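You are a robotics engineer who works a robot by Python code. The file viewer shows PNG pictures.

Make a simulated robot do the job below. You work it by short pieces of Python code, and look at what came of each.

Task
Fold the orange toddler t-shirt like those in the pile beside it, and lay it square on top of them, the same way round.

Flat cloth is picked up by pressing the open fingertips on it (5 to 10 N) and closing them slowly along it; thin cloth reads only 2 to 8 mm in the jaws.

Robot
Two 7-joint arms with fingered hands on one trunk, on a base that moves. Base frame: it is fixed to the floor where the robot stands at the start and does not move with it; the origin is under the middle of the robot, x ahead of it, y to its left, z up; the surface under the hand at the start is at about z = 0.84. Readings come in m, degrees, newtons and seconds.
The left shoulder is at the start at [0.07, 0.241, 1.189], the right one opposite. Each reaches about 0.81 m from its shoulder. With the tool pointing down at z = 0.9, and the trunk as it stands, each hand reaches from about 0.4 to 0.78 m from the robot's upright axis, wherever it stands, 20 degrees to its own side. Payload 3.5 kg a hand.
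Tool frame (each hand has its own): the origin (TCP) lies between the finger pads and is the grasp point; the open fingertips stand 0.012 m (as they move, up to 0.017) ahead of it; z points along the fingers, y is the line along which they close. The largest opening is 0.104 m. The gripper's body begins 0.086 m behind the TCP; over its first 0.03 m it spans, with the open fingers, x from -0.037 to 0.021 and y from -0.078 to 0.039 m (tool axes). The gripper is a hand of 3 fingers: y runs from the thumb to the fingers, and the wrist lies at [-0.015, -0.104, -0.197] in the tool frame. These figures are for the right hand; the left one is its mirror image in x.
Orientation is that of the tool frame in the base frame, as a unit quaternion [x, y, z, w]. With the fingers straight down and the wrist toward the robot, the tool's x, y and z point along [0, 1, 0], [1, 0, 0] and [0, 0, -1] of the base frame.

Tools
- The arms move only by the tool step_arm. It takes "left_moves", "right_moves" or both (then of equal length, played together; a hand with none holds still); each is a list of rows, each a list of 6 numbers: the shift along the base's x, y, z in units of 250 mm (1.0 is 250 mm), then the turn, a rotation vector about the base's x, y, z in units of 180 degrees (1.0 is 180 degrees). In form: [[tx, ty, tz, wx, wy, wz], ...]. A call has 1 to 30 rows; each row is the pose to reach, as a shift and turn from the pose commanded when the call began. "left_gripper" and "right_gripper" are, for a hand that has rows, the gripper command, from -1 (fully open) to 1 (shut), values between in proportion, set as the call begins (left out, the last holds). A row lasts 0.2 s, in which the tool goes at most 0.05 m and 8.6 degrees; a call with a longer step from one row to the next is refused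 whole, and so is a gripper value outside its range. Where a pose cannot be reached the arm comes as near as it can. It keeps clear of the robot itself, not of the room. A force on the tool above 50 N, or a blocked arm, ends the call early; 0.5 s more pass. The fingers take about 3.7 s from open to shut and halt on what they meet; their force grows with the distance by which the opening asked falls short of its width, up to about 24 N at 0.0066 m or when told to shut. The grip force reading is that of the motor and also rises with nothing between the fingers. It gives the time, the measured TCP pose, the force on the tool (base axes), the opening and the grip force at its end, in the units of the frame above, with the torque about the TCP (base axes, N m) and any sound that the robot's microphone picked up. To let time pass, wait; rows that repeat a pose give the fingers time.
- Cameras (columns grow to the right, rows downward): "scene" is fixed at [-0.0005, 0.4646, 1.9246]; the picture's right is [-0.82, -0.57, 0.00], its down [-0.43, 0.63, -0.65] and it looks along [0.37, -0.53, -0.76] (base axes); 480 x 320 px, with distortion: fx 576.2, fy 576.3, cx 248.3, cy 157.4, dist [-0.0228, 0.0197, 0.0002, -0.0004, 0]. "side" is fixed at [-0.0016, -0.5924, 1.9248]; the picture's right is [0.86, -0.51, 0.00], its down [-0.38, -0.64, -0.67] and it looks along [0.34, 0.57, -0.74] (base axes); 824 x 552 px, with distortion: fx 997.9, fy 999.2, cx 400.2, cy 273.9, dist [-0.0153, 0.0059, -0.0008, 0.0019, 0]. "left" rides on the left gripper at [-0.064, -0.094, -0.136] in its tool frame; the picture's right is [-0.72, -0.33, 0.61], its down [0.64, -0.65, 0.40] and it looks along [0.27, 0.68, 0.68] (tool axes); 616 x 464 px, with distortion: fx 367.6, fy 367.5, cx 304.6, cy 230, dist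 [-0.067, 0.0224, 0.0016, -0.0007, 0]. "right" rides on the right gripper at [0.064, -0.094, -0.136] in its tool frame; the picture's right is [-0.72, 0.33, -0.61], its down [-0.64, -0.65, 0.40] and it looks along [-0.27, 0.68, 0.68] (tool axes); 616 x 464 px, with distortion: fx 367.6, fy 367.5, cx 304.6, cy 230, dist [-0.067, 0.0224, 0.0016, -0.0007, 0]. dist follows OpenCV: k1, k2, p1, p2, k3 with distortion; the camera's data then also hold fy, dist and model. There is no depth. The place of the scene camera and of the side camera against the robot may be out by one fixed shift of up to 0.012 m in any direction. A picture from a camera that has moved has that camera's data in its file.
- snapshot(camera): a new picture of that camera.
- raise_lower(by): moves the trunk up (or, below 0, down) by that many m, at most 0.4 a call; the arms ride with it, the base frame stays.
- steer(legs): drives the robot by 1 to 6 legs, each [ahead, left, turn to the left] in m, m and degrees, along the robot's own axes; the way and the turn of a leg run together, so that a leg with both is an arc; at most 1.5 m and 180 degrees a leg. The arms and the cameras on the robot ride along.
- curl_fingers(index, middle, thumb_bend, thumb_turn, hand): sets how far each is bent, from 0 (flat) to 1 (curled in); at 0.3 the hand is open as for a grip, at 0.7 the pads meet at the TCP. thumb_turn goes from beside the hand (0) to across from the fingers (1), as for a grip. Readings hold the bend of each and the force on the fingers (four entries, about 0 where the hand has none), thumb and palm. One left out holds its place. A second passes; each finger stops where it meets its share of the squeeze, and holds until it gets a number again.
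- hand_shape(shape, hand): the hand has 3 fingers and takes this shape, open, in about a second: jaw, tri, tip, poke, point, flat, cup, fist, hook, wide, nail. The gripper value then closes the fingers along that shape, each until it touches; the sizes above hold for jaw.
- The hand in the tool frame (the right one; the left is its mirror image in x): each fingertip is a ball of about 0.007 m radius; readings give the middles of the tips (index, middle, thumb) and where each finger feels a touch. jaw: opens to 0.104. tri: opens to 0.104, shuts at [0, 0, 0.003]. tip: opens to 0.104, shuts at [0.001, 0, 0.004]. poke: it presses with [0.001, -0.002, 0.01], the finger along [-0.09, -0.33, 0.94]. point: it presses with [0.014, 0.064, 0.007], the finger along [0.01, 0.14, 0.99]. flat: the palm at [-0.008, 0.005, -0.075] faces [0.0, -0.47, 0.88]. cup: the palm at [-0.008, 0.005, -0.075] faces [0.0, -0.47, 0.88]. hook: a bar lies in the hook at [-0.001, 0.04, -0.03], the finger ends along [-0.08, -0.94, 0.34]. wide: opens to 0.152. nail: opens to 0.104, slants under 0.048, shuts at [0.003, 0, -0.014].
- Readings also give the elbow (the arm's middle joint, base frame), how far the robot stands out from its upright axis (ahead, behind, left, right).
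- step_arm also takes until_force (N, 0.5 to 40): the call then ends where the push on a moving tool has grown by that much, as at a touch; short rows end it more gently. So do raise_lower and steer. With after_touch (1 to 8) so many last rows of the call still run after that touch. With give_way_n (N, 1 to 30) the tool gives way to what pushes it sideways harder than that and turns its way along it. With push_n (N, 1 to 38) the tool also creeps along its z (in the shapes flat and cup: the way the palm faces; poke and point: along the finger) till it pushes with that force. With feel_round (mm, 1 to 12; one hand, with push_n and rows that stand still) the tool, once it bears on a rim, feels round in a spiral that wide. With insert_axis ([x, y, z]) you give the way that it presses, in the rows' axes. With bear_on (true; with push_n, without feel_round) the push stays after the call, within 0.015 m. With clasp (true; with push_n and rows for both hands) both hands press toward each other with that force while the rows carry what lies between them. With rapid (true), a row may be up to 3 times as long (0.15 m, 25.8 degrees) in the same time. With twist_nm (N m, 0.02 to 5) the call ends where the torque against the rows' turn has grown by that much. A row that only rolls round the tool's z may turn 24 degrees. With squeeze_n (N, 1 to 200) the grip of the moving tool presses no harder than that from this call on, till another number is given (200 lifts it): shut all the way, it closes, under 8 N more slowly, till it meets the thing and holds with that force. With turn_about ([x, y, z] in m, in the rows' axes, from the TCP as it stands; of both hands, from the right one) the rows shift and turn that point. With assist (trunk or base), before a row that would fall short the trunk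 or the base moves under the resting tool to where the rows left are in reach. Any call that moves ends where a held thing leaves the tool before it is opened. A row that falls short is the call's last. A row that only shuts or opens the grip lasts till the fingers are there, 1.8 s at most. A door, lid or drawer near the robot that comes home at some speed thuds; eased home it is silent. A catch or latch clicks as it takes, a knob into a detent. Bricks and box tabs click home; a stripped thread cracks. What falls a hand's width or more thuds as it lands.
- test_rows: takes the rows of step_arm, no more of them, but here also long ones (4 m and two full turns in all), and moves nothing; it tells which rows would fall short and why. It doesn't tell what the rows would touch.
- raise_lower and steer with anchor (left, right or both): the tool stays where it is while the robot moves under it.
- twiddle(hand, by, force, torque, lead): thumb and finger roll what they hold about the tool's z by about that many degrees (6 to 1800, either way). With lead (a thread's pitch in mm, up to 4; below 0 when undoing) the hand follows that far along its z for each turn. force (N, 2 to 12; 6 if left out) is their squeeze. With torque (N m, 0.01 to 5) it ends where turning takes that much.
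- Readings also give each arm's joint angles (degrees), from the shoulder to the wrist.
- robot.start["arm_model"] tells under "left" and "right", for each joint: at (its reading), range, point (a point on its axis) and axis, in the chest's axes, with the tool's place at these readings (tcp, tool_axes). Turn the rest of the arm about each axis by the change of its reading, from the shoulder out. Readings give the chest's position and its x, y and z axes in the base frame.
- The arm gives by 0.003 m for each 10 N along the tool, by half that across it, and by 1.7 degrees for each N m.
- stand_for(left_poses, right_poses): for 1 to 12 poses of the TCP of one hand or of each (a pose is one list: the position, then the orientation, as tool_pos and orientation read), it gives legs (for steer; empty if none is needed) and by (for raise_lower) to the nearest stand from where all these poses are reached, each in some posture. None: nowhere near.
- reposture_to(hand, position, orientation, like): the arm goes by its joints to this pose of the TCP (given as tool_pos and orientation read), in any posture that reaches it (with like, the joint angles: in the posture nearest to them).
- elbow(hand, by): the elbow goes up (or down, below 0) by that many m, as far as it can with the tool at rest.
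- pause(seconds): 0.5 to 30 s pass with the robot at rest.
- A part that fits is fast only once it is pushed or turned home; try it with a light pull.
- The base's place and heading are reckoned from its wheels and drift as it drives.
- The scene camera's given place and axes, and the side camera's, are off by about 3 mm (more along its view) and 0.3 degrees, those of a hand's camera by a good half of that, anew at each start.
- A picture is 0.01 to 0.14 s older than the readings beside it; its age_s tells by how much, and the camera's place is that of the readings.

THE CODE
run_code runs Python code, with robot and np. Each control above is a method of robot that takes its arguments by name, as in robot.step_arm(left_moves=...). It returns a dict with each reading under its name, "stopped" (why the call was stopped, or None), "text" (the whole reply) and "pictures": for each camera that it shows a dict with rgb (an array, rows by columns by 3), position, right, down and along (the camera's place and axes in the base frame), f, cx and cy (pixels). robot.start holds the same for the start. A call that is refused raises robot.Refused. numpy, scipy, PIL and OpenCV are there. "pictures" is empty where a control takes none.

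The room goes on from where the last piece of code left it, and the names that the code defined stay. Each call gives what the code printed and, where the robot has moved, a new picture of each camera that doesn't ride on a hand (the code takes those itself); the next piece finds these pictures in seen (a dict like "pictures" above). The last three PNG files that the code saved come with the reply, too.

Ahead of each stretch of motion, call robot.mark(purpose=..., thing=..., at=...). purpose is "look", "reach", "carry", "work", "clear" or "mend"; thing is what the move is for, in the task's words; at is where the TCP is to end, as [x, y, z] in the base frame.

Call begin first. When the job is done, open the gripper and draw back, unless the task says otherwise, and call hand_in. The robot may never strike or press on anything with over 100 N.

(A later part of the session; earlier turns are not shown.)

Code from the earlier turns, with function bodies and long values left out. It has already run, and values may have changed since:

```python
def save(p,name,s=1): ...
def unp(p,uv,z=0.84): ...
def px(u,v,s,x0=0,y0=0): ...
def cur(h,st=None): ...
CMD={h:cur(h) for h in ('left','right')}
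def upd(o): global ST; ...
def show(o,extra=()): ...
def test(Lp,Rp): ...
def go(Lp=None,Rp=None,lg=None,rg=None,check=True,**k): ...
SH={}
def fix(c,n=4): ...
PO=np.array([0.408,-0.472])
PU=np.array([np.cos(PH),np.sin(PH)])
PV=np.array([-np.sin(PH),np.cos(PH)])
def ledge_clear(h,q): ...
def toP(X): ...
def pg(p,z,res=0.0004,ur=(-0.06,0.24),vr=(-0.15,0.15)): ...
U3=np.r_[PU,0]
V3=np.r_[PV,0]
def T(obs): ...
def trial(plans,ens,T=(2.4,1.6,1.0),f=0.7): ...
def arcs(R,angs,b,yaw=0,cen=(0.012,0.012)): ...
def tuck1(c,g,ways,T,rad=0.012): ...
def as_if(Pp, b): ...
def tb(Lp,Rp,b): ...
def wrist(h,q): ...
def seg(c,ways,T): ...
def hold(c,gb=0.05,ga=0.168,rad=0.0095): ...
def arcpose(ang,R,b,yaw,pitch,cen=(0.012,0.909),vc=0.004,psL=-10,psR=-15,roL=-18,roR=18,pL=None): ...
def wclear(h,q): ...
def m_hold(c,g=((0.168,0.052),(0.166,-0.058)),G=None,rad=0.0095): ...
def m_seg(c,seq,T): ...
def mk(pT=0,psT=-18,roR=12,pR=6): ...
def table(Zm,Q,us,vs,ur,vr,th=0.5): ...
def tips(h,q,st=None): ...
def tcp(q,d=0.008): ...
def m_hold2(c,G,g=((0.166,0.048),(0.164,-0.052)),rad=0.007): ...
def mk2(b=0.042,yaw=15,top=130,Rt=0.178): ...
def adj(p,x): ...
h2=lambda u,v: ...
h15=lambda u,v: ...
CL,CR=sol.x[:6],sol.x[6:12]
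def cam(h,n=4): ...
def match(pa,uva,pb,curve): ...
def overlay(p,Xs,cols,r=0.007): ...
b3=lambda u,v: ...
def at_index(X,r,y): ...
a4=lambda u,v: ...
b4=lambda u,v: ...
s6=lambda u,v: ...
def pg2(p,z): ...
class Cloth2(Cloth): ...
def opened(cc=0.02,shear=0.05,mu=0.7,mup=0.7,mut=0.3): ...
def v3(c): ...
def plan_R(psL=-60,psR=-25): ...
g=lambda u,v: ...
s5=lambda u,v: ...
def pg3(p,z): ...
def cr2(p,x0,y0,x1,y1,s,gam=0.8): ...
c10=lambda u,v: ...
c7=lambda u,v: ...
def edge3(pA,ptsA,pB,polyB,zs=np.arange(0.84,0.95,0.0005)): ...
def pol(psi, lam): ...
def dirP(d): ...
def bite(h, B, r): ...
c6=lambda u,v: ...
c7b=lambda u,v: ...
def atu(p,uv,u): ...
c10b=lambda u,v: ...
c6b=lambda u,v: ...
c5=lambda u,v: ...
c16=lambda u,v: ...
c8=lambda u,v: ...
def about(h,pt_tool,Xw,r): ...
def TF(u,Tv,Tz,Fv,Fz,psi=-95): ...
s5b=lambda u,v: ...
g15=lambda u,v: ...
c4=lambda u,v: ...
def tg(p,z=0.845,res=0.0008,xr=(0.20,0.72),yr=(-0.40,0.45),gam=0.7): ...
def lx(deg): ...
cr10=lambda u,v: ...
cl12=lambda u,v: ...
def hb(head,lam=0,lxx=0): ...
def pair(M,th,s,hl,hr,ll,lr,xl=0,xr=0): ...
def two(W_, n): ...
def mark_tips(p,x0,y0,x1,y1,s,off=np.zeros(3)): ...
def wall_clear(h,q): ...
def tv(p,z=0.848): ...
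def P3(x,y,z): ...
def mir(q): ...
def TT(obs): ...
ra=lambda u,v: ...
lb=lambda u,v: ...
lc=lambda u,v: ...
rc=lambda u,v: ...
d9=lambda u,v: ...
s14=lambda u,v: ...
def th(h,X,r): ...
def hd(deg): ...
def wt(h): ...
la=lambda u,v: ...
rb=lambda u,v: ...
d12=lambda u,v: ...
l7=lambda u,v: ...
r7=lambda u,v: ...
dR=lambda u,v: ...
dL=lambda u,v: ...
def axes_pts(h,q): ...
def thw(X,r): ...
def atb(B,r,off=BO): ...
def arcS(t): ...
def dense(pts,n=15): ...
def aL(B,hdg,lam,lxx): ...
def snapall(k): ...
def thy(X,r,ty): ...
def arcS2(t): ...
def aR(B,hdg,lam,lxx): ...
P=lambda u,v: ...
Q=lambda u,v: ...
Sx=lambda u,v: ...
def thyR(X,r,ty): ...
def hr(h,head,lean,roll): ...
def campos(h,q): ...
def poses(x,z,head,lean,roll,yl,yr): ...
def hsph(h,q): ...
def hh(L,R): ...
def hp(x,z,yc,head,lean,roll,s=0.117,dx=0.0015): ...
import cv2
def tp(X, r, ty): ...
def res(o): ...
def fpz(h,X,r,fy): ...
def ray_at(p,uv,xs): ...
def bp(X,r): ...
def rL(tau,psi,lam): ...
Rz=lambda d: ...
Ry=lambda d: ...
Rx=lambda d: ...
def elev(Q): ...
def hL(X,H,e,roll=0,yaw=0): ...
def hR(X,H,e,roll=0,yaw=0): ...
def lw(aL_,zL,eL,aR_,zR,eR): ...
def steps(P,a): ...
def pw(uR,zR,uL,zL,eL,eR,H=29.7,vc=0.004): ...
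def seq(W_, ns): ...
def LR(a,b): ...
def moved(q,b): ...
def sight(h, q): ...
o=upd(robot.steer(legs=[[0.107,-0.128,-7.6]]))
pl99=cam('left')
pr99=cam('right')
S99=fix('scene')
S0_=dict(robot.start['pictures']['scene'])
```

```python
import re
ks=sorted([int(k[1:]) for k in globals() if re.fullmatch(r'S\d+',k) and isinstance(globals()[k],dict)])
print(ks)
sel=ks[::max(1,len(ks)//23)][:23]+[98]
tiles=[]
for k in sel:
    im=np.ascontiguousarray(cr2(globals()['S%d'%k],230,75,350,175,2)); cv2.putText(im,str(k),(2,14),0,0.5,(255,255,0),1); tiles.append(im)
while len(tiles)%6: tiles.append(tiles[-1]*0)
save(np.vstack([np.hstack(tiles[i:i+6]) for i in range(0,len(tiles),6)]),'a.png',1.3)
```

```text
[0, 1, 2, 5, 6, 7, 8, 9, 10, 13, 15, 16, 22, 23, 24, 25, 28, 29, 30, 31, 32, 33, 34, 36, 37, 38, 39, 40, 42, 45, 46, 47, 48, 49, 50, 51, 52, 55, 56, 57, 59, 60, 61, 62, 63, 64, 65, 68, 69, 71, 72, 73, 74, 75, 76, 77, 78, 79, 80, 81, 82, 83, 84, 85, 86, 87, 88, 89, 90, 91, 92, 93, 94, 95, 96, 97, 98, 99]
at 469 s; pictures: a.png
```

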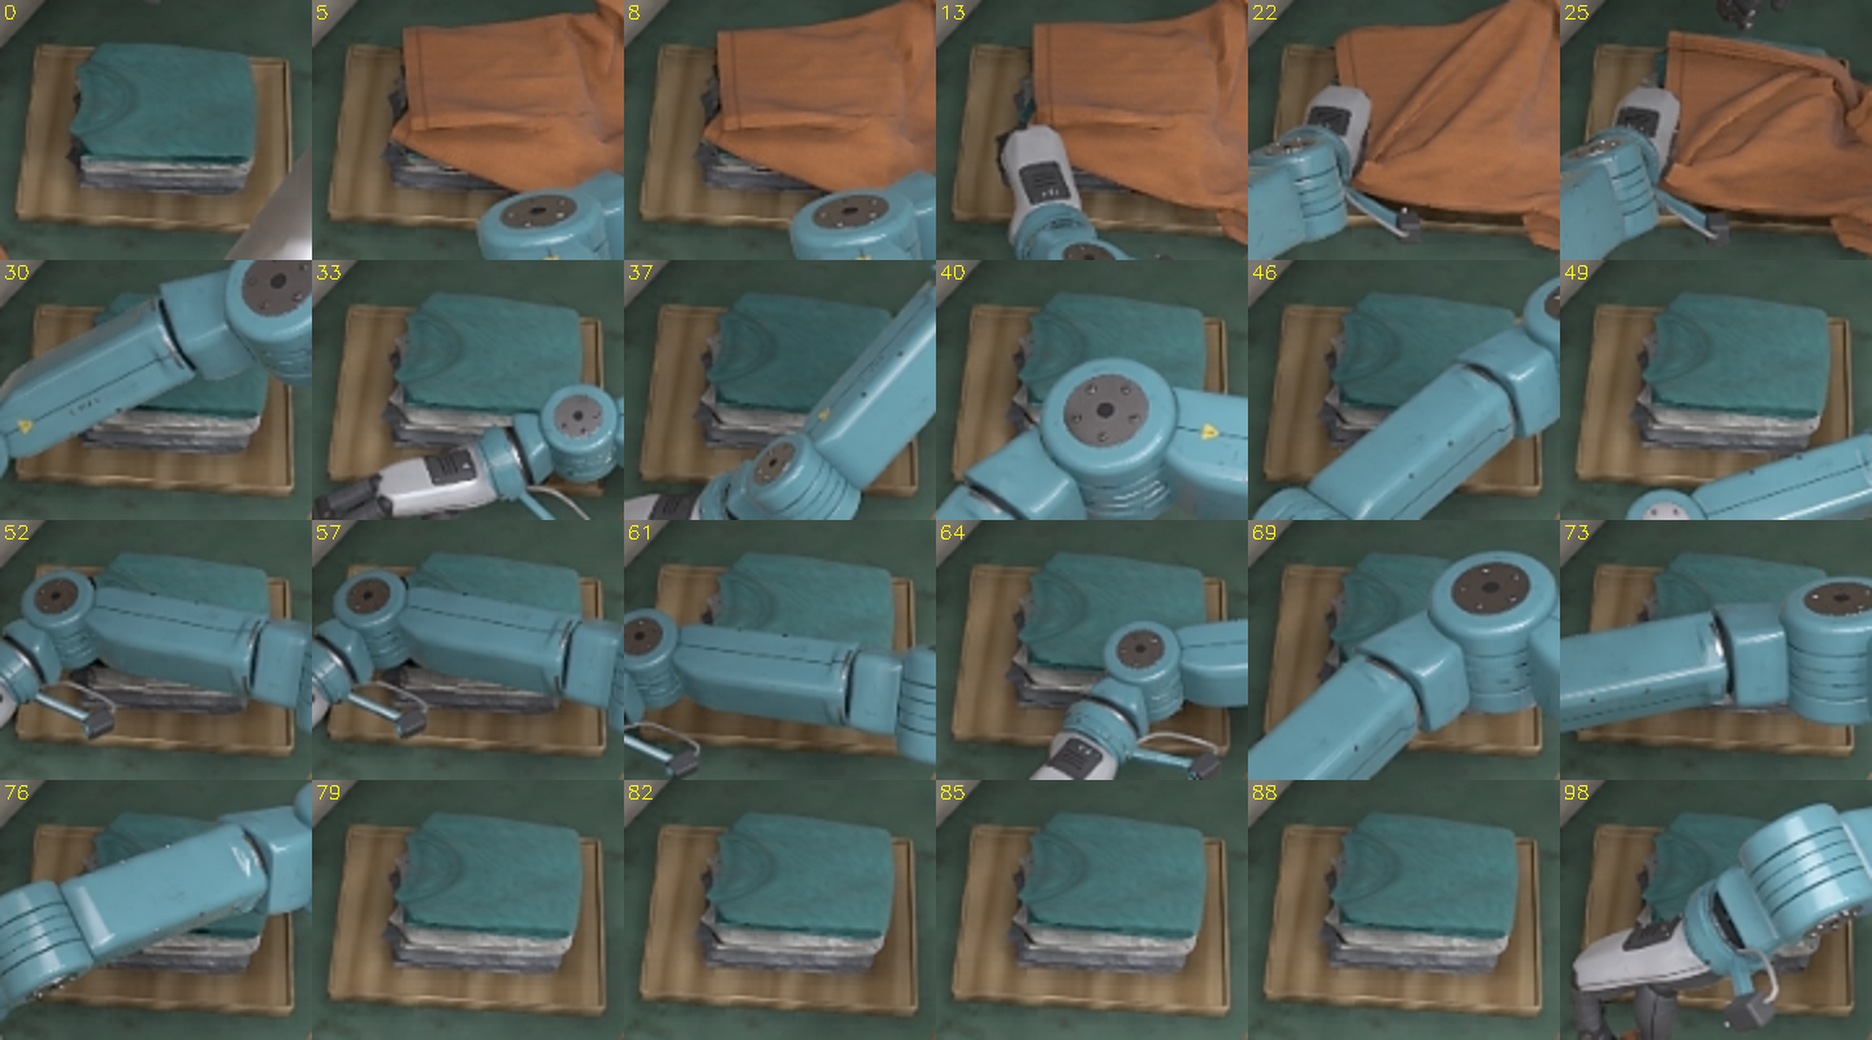

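```python
PO_old,PU_old,PV_old=PO.copy(),PU.copy(),PV.copy()
def setP(o,h):
    global PO,PU,PV,U3,V3,HP
    HP=h; PO=np.array(o,float); PU=np.array([np.cos(np.radians(h)),np.sin(np.radians(h))]); PV=np.array([-PU[1],PU[0]]); U3=np.r_[PU,0]; V3=np.r_[PV,0]
setP(PO_old-0.018*PU_old-0.004*PV_old,27.3)
def pw2(uR,zR,uL,zL,eL,eR,vc=0.004): return pw(uR,zR,uL,zL,eL,eR,H=HP,vc=vc)
HOV=pw2(-0.018,1.072,-0.018,1.048,90,90)
Lp,Rp=two([HOV],14)
print(steps(Lp,CMD['left']),steps(Rp,CMD['right']),min(hh(a,b) for a,b in zip(Lp,Rp)),min(ledge_clear('right',q) for q in Rp),min(wrist('right',q)[1] for q in Rp))
d=[np.linalg.norm(a[0]-b[0]) for a,b in zip(Lp,Rp)]; print(np.round(d,4))
print(res(test(Lp,Rp)),HOV[0][0],HOV[1][0])
```

```text
(np.float64(0.024), np.float64(2.6)) (np.float64(0.022), np.float64(2.6)) 0.06449412318912819 0.08539179211979246 -0.6347771398892665
[0.1063 0.1056 0.1049 0.1043 0.1038 0.1035 0.1034 0.1035 0.1038 0.1042 0.1048 0.1055 0.1062 0.1068]
['ok', 'ok'] [ 0.3571 -0.4381  1.0531] [ 0.402  -0.5321  1.0768]
at 470 s; pictures: scene, side
```

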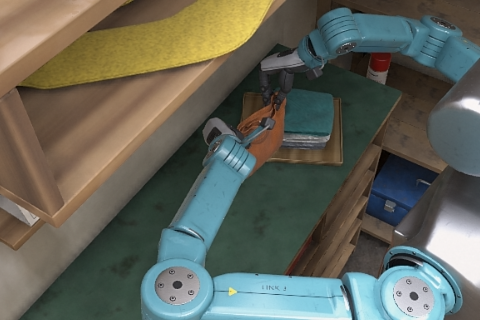

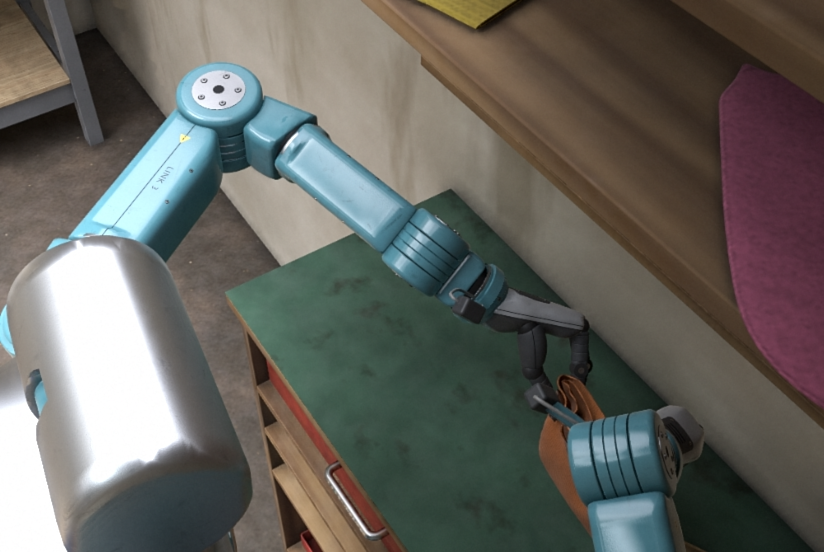

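```python
o=go(Lp,Rp); show(o); print(o['right_elbow'],o['left_joint angles'],o['right_joint angles'])
pl100=cam('left'); pr100=cam('right'); S100=fix('scene'); D100=fix('side')
save(np.hstack([cr2(pl100,0,0,616,464,1),cr2(pr100,0,0,616,464,1)]),'b.png',1.5)
save(np.hstack([pg(pl100,0.903,0.0005),pg(pr100,0.903,0.0005),pg(S100,0.903,0.0005)]),'a.png')
save(cr2(S100,220,20,420,190,6),'c.png')
```

```text
t 473.2 stopped None
left [0.3568, -0.4385, 1.0531] F [-0.7, 0.0, -2.1] open 0.0 gf 24.2 ff [0.0, 0.1, 0.0, 0.1, 0.0, 0.0] tips [[-0.0057, 0.0008, 0.0046], [0.0128, 0.0031, 0.0052], [0.0038, -0.0163, 0.0046]]
right [0.4015, -0.5321, 1.0773] F [0.1, 1.0, 0.4] open 0.0 gf 24.0 ff [0.1, 0.0, 0.0, 0.0, 0.0, 0.0] tips [[0.006, 0.0044, 0.0047], [-0.0135, 0.0014, 0.0049], [-0.0005, -0.0104, 0.0043]]
[0.093, -0.68, 1.144] [100.6, -14.7, -91.5, 90.5, 39.4, -92.2, 149.5] [77.0, 57.8, -44.1, 90.0, 96.1, -82.8, -6.3]
at 474 s; pictures: scene, side, b.png, a.png, c.png
```

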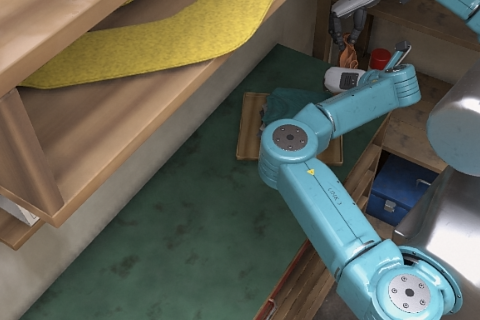

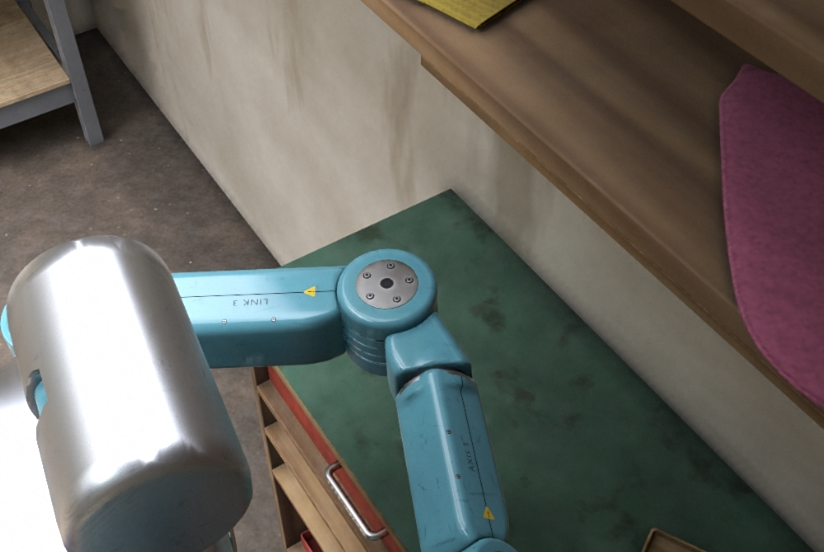

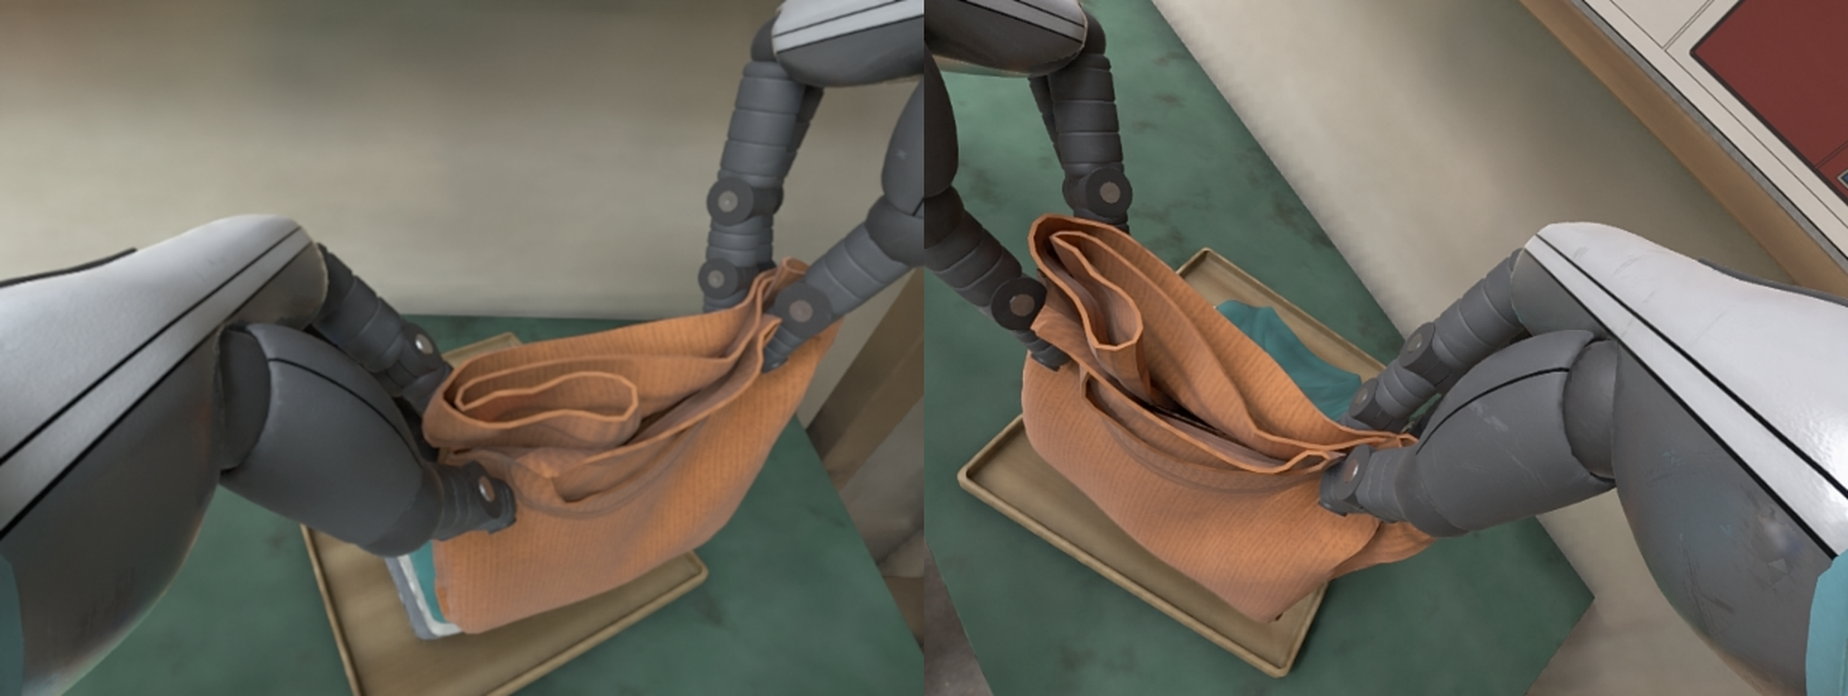

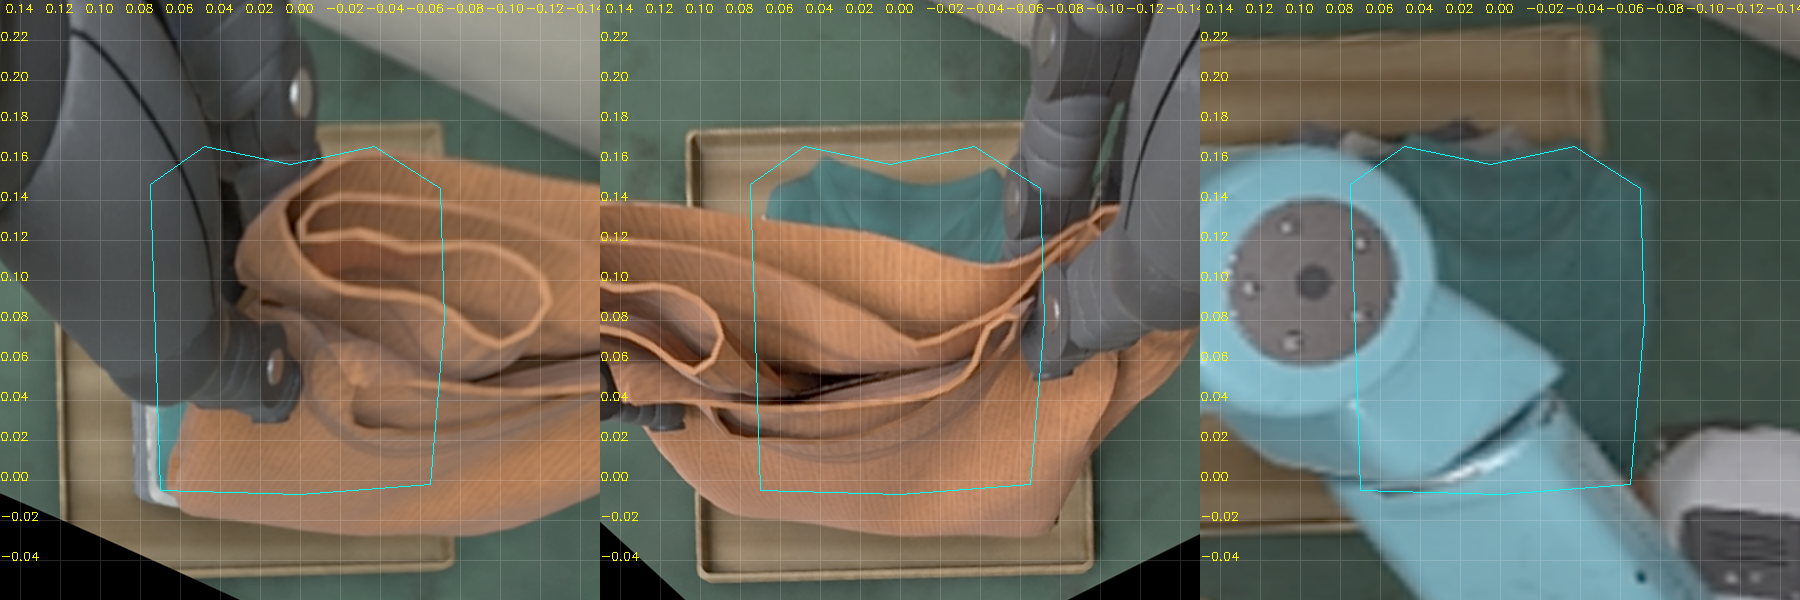

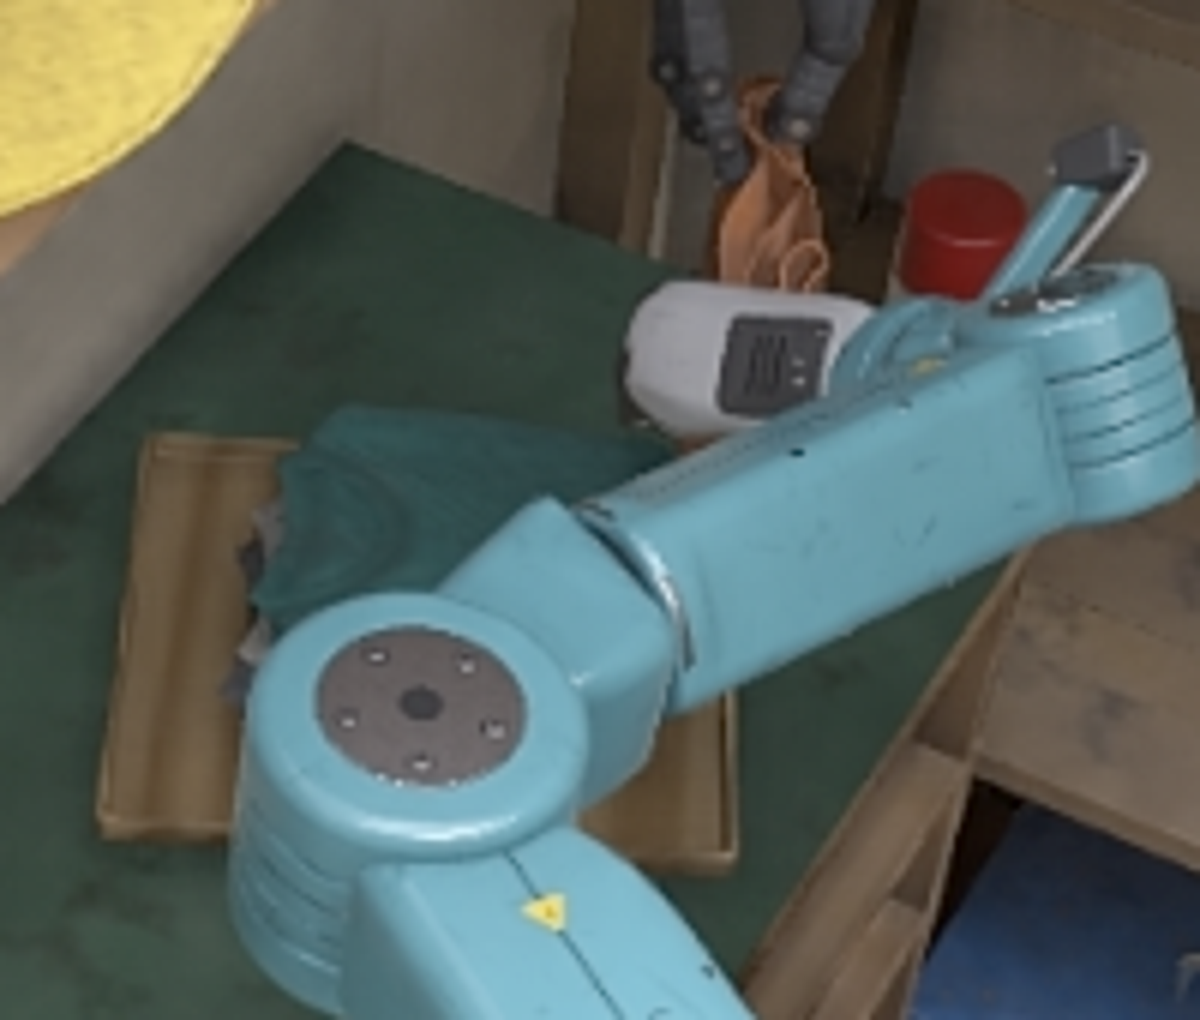

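```python
save(cr2(pr100,160,150,320,310,7,0.7),'a.png'); save(cr2(pr99,260,320,470,464,6,0.7),'b.png'); save(np.hstack([cr2(pl100,230,330,350,450,7,0.7),cr2(pl99,496,290,616,410,7,0.7)]),'c.png')
```

```text
at 474 s; pictures: a.png, b.png, c.png
```

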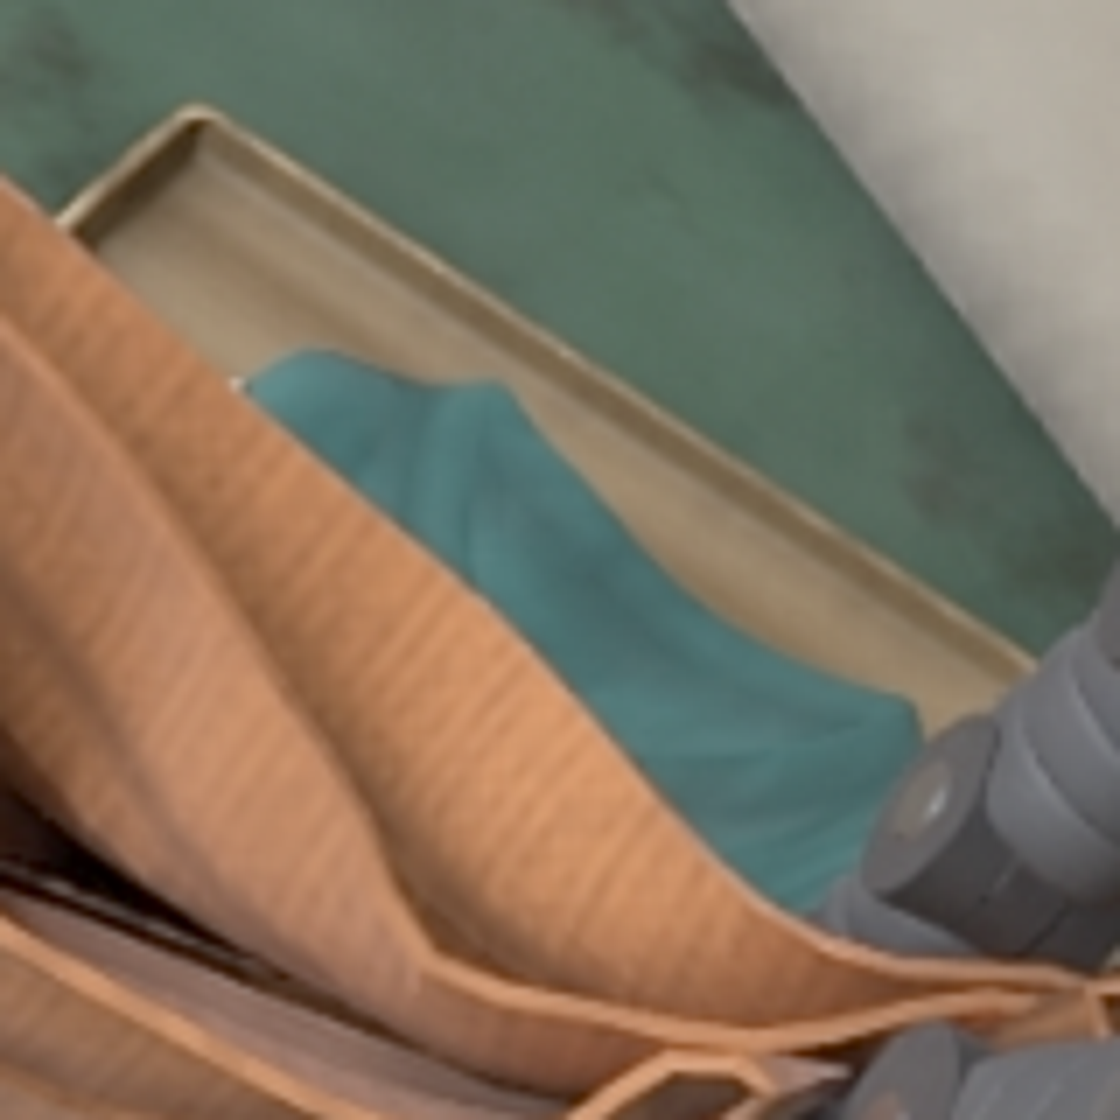

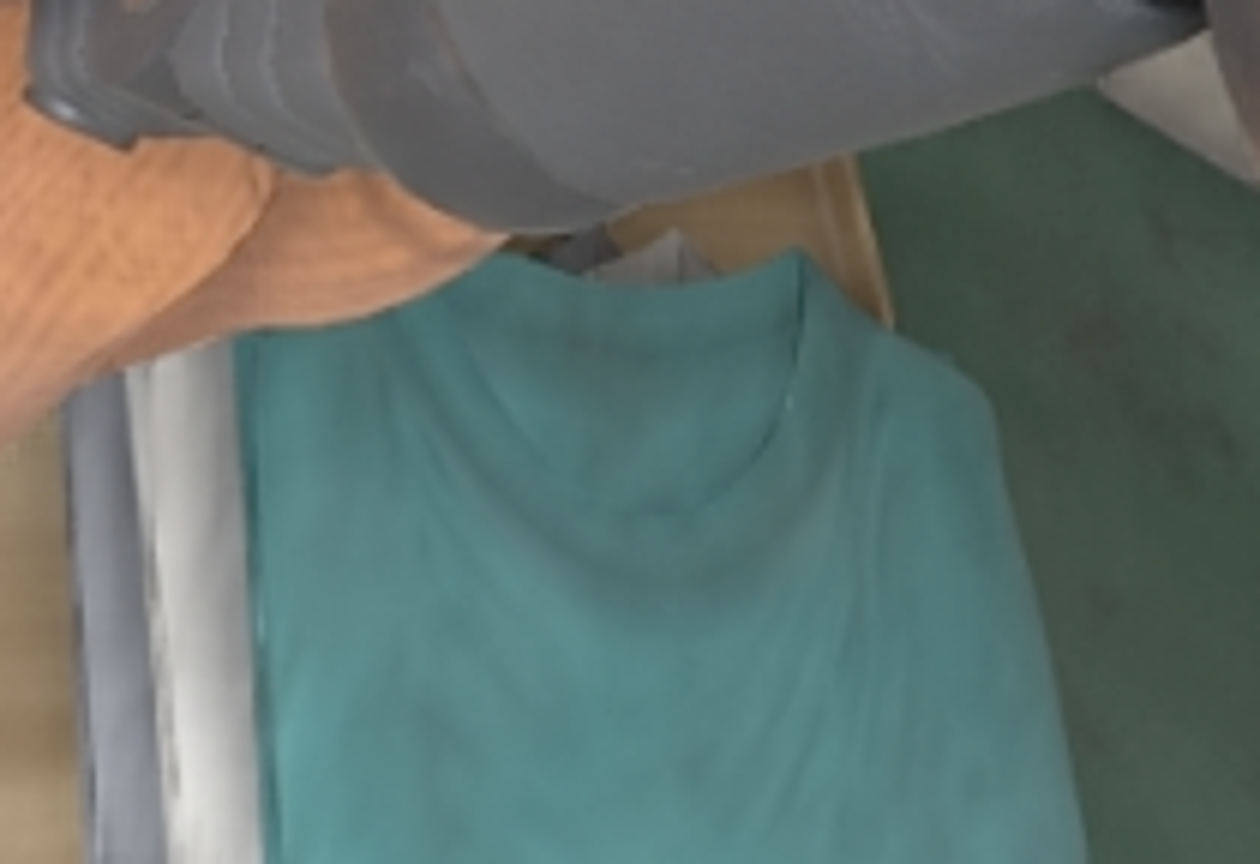

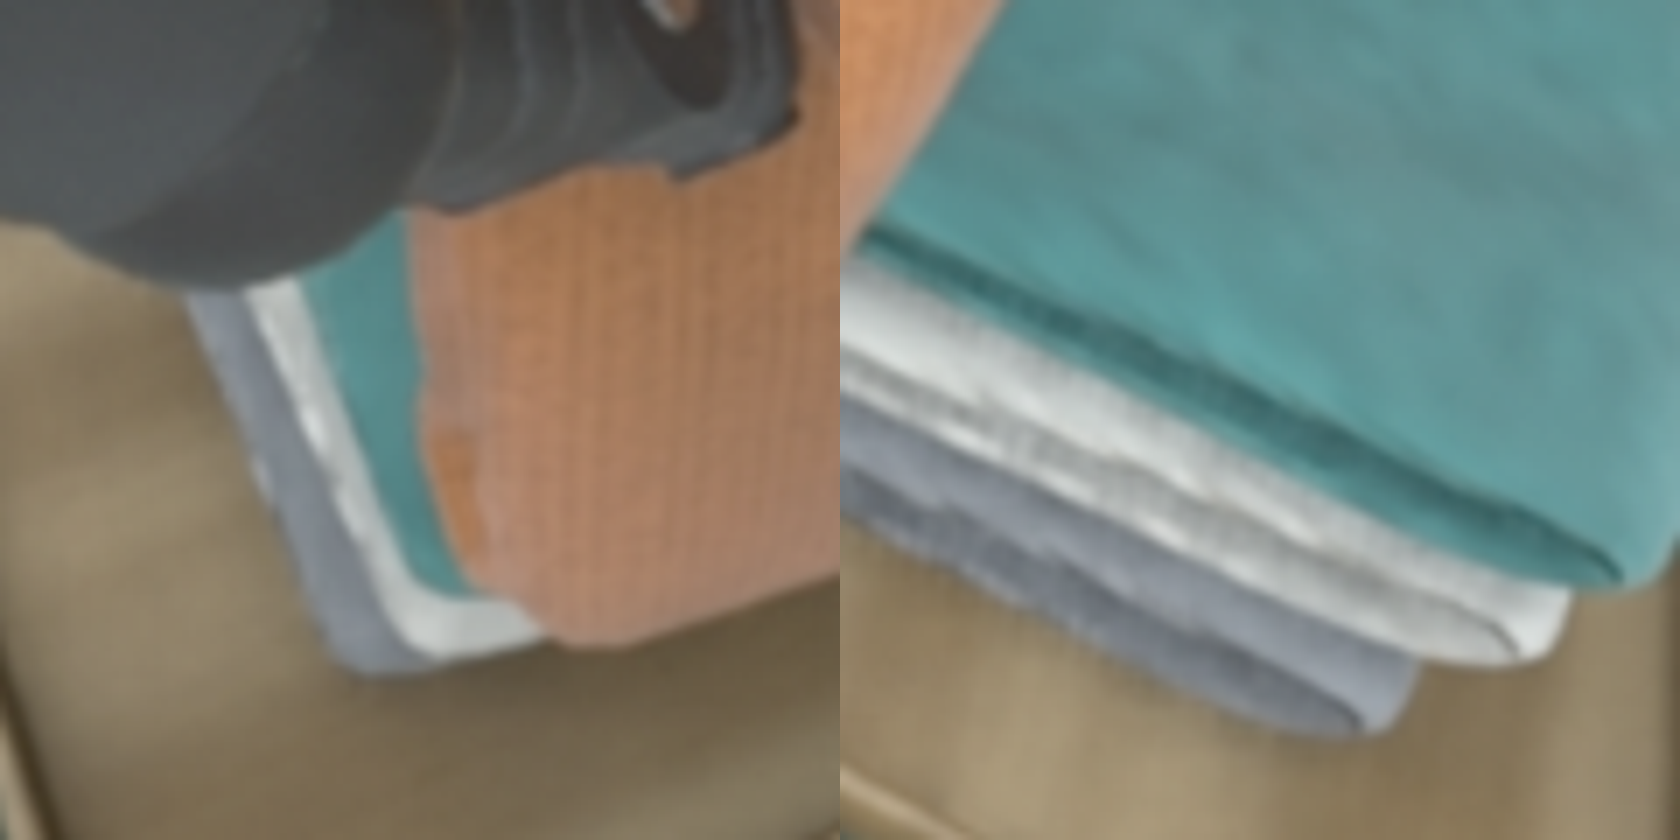

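```python
print('R tip',T([(pr100,px(912,700,7,160,150)),(pr99,px(800,248,6,260,320))]))
print('neck back mid',T([(pr100,px(700,610,7,160,150)),(pr99,px(645,285,6,260,320))]))
print('teal near-left',T([(pl100,px(430,590,7,230,330)),(pl99,px(1620-840,580,7,496,290))]))
print('white near-left',T([(pl100,px(415,650,7,230,330)),(pl99,px(1520-840,658,7,496,290))]))
print('grey near-left',T([(pl100,px(350,668,7,230,330)),(pl99,px(1365-840,730,7,496,290))]))
for z in (0.895,0.90,0.905):
    print(z,'L tip',toP(unp(pr100,px(500,382,7,160,150),z)[0]),'L sh',toP(unp(pr100,px(320,350,7,160,150),z)[0]),'R sh',toP(unp(pr99,px(990,400,6,260,320),z)[0]),'R edge',toP(unp(pr99,px(1085,860,6,260,320),z)[0]),'L edge',toP(unp(pr99,px(250,500,6,260,320),z)[0]))
def LR2(a,b): return T([(pl100,px(*a,1.5)),(pr100,px(b[0]-924,b[1],1.5))])
print('tray near right',LR2((708,572),(1288,676)))
print('pack bottom L',LR2((455,625),(1028,440)),'R',LR2((725,527),(1268,620)))
```

```text
R tip (array([ 0.1627, -0.0472,  0.896 ]), array([0.0001, 0.0001]))
neck back mid (array([ 0.1545, -0.0103,  0.8952]), array([0.0011, 0.0011]))
teal near-left (array([-0.0017,  0.0698,  0.8974]), array([0.0002, 0.0002]))
white near-left (array([-0.0006,  0.0716,  0.8775]), array([0.0001, 0.0001]))
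grey near-left (array([0.0074, 0.0777, 0.8566]), array([0.0001, 0.0001]))
0.895 L tip [0.169  0.0395 0.895 ] L sh [0.1527 0.0647 0.895 ] R sh [ 0.136 -0.086  0.895] R edge [ 0.0613 -0.0826  0.895 ] L edge [0.1209 0.0693 0.895 ]
0.9 L tip [0.1647 0.0386 0.9   ] L sh [0.1486 0.0635 0.9   ] R sh [ 0.1349 -0.0811  0.9   ] R edge [ 0.0613 -0.0778  0.9   ] L edge [0.1201 0.0718 0.9   ]
0.905 L tip [0.1604 0.0378 0.905 ] L sh [0.1446 0.0622 0.905 ] R sh [ 0.1338 -0.0763  0.905 ] R edge [ 0.0614 -0.073   0.905 ] L edge [0.1192 0.0742 0.905 ]
tray near right (array([-0.0298, -0.1125,  0.8446]), array([0.0001, 0.0001]))
pack bottom L (array([-0.0294,  0.0711,  0.958 ]), array([0.0022, 0.0022])) R (array([-0.0403, -0.0638,  0.9599]), array([0.0003, 0.0003]))
at 474 s; pictures: none, as the robot has not moved
```

```python
def pw3(uR,zR,uL,zL,eL,eR,vc=0.0045,H=26.5): return pw(uR,zR,uL,zL,eL,eR,H=H,vc=vc)
PW2=[pw3(0.003,1.038,0.003,1.013,93,92),pw3(0.046,1.012,0.037,0.990,104,95),pw3(0.084,0.978,0.068,0.961,118,98),pw3(0.107,0.949,0.086,0.937,129,100),pw3(0.118,0.928,0.093,0.924,135,100)]
def lc(h,q,d=0.009): return ledge_clear(h,(q[0]+[d,0,0],q[1])),wclear(h,(q[0]+[d,0,0],q[1]))
for l,r in PW2: print(np.round(lc('right',r),3),np.round(lc('left',l),3),round(hh(l,r),3),round(np.linalg.norm(l[0]-r[0]),4))
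Lp,Rp=two(PW2[:4],18)
print(steps(Lp,CMD['left']),steps(Rp,CMD['right']),res(test(Lp+[PW2[4][0]],Rp+[PW2[4][1]])))
o=go(Lp,Rp); show(o)
def snapP(k,z=0.92):
    g=globals(); g['pl%d'%k]=cam('left'); g['pr%d'%k]=cam('right'); g['S%d'%k]=fix('scene')
    save(np.hstack([cr2(g['pl%d'%k],0,0,616,464,1),cr2(g['pr%d'%k],0,0,616,464,1)]),'b.png',1.5)
    save(np.hstack([pg(g['pl%d'%k],z,0.0005),pg(g['pr%d'%k],z,0.0005),pg(g['S%d'%k],z,0.0005)]),'a.png')
    save(cr2(g['S%d'%k],220,30,400,190,6),'c.png')
snapP(101,0.91)
```

```text
[0.093 0.216] [0.17  0.334] 0.068 0.1071
[0.057 0.167] [0.143 0.276] 0.069 0.1067
[0.046 0.123] [0.134 0.212] 0.069 0.1066
[0.057 0.095] [0.14  0.173] 0.07 0.1066
[0.072 0.087] [0.154 0.158] 0.07 0.1065
(np.float64(0.01), np.float64(3.3)) (np.float64(0.012), np.float64(0.7)) ['ok', 'ok']
t 477.7 stopped None
left [0.4513, -0.3892, 0.9373] F [-1.4, 0.2, -3.7] open 0.0 gf 24.2 ff [0.1, 0.0, 0.1, 0.1, 0.1, 0.0] tips [[-0.0059, -0.0002, 0.0036], [0.0122, 0.0019, 0.0044], [0.0038, -0.0163, 0.0046]]
right [0.5134, -0.4738, 0.9531] F [-0.2, 0.1, 1.2] open 0.0 gf 23.9 ff [0.0, 0.0, 0.0, 0.1, 0.1, 0.0] tips [[0.006, 0.0044, 0.0047], [-0.0135, 0.0014, 0.0049], [-0.0005, -0.0104, 0.0043]]
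at 478 s; pictures: scene, side, b.png, a.png, c.png
```

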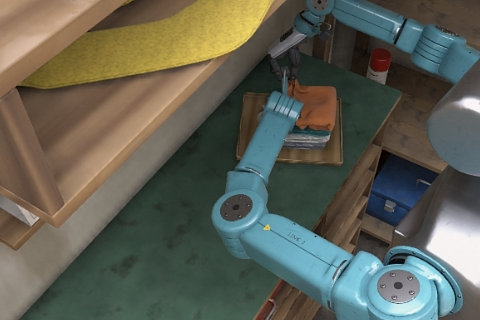

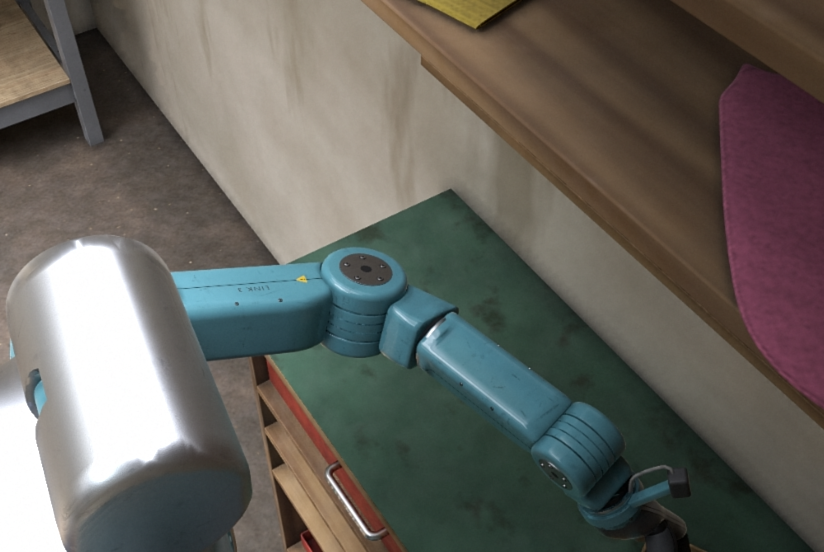

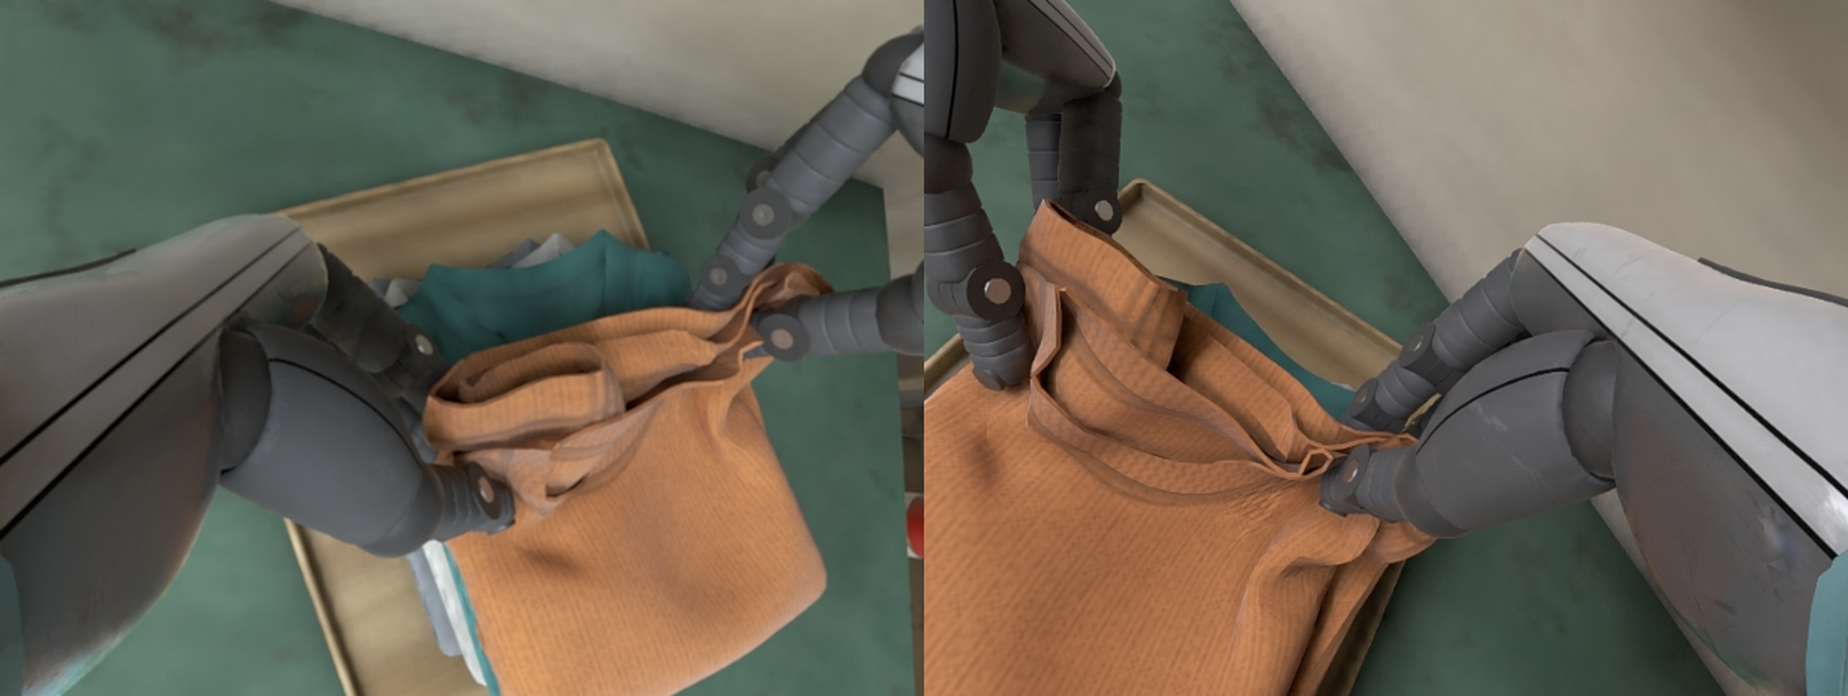

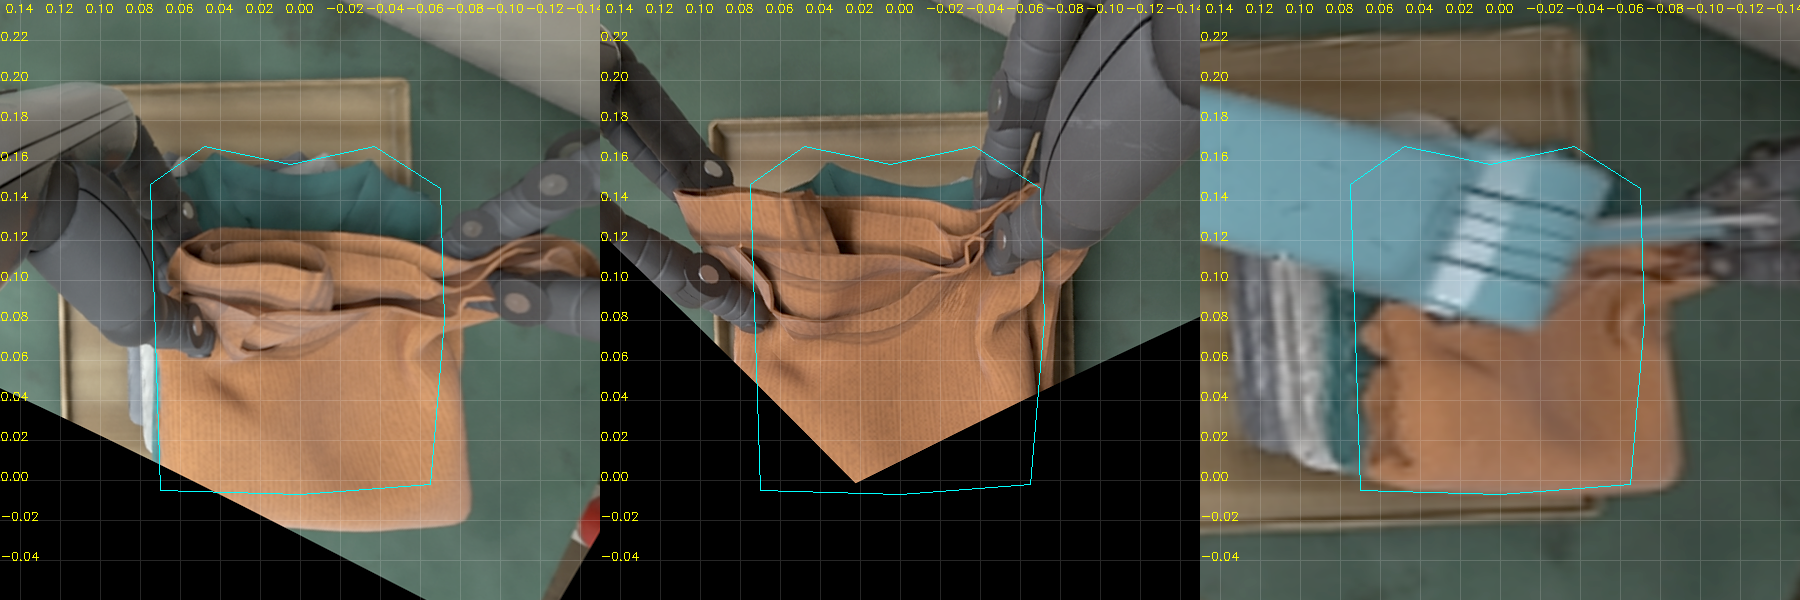

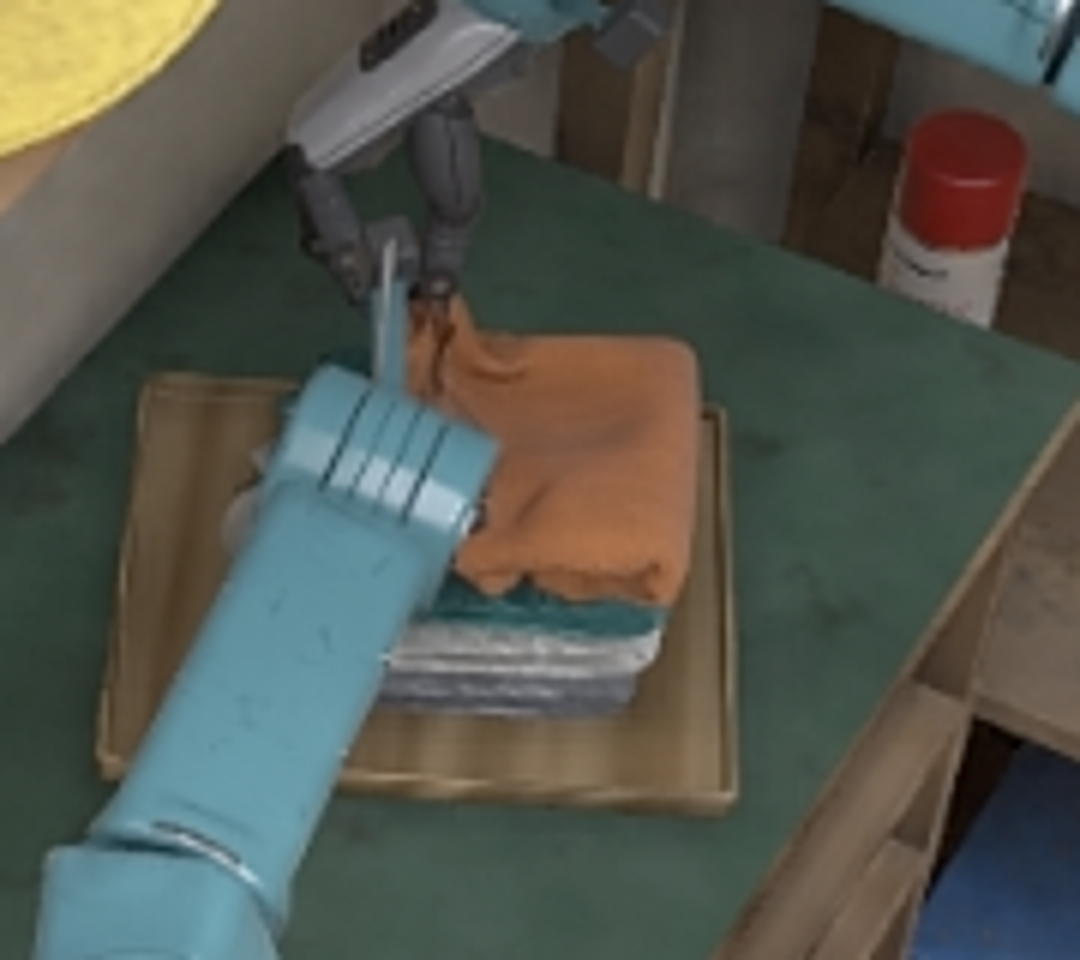

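```python
FIN=pw3(0.131,0.927,0.105,0.924,138,100)
l,r=FIN; print(np.round(lc('right',r),3),np.round(lc('left',l),3),round(hh(l,r),3),sight('right',(r[0]+[0.009,0,0],r[1])))
MID=pw3(0.123,0.940,0.098,0.932,134,100)
Lp,Rp=two([MID,FIN],8)
o=go(Lp,Rp); show(o); print([toP(x) for x in wt('left')],[toP(x) for x in wt('right')])
snapP(102,0.92)
```

```text
[0.071 0.076] [0.154 0.143] 0.071 0.06964619617747132
t 483.6 stopped None
left [0.468, -0.3796, 0.9234] F [-2.0, 1.0, -3.9] open 0.0 gf 11.0 ff [0.1, 1.5, 0.0, 0.0, 0.1, 0.0] tips [[-0.0046, 0.0013, 0.0027], [0.011, 0.0023, 0.0053], [0.0044, -0.0172, 0.0043]]
right [0.5353, -0.4629, 0.9318] F [-0.1, 0.0, 1.8] open 0.0 gf 24.6 ff [0.0, 0.0, 0.0, 0.0, 0.0, 0.1] tips [[0.006, 0.0044, 0.0047], [-0.0135, 0.0014, 0.0049], [-0.0005, -0.0104, 0.0043]]
[array([0.1147, 0.054 , 0.9235]), array([0.107 , 0.064 , 0.9139]), array([0.0976, 0.0616, 0.932 ])] [array([ 0.1386, -0.0384,  0.9279]), array([ 0.1357, -0.0575,  0.9238]), array([ 0.1241, -0.0455,  0.9293])]
at 484 s; pictures: scene, side, b.png, a.png, c.png
```

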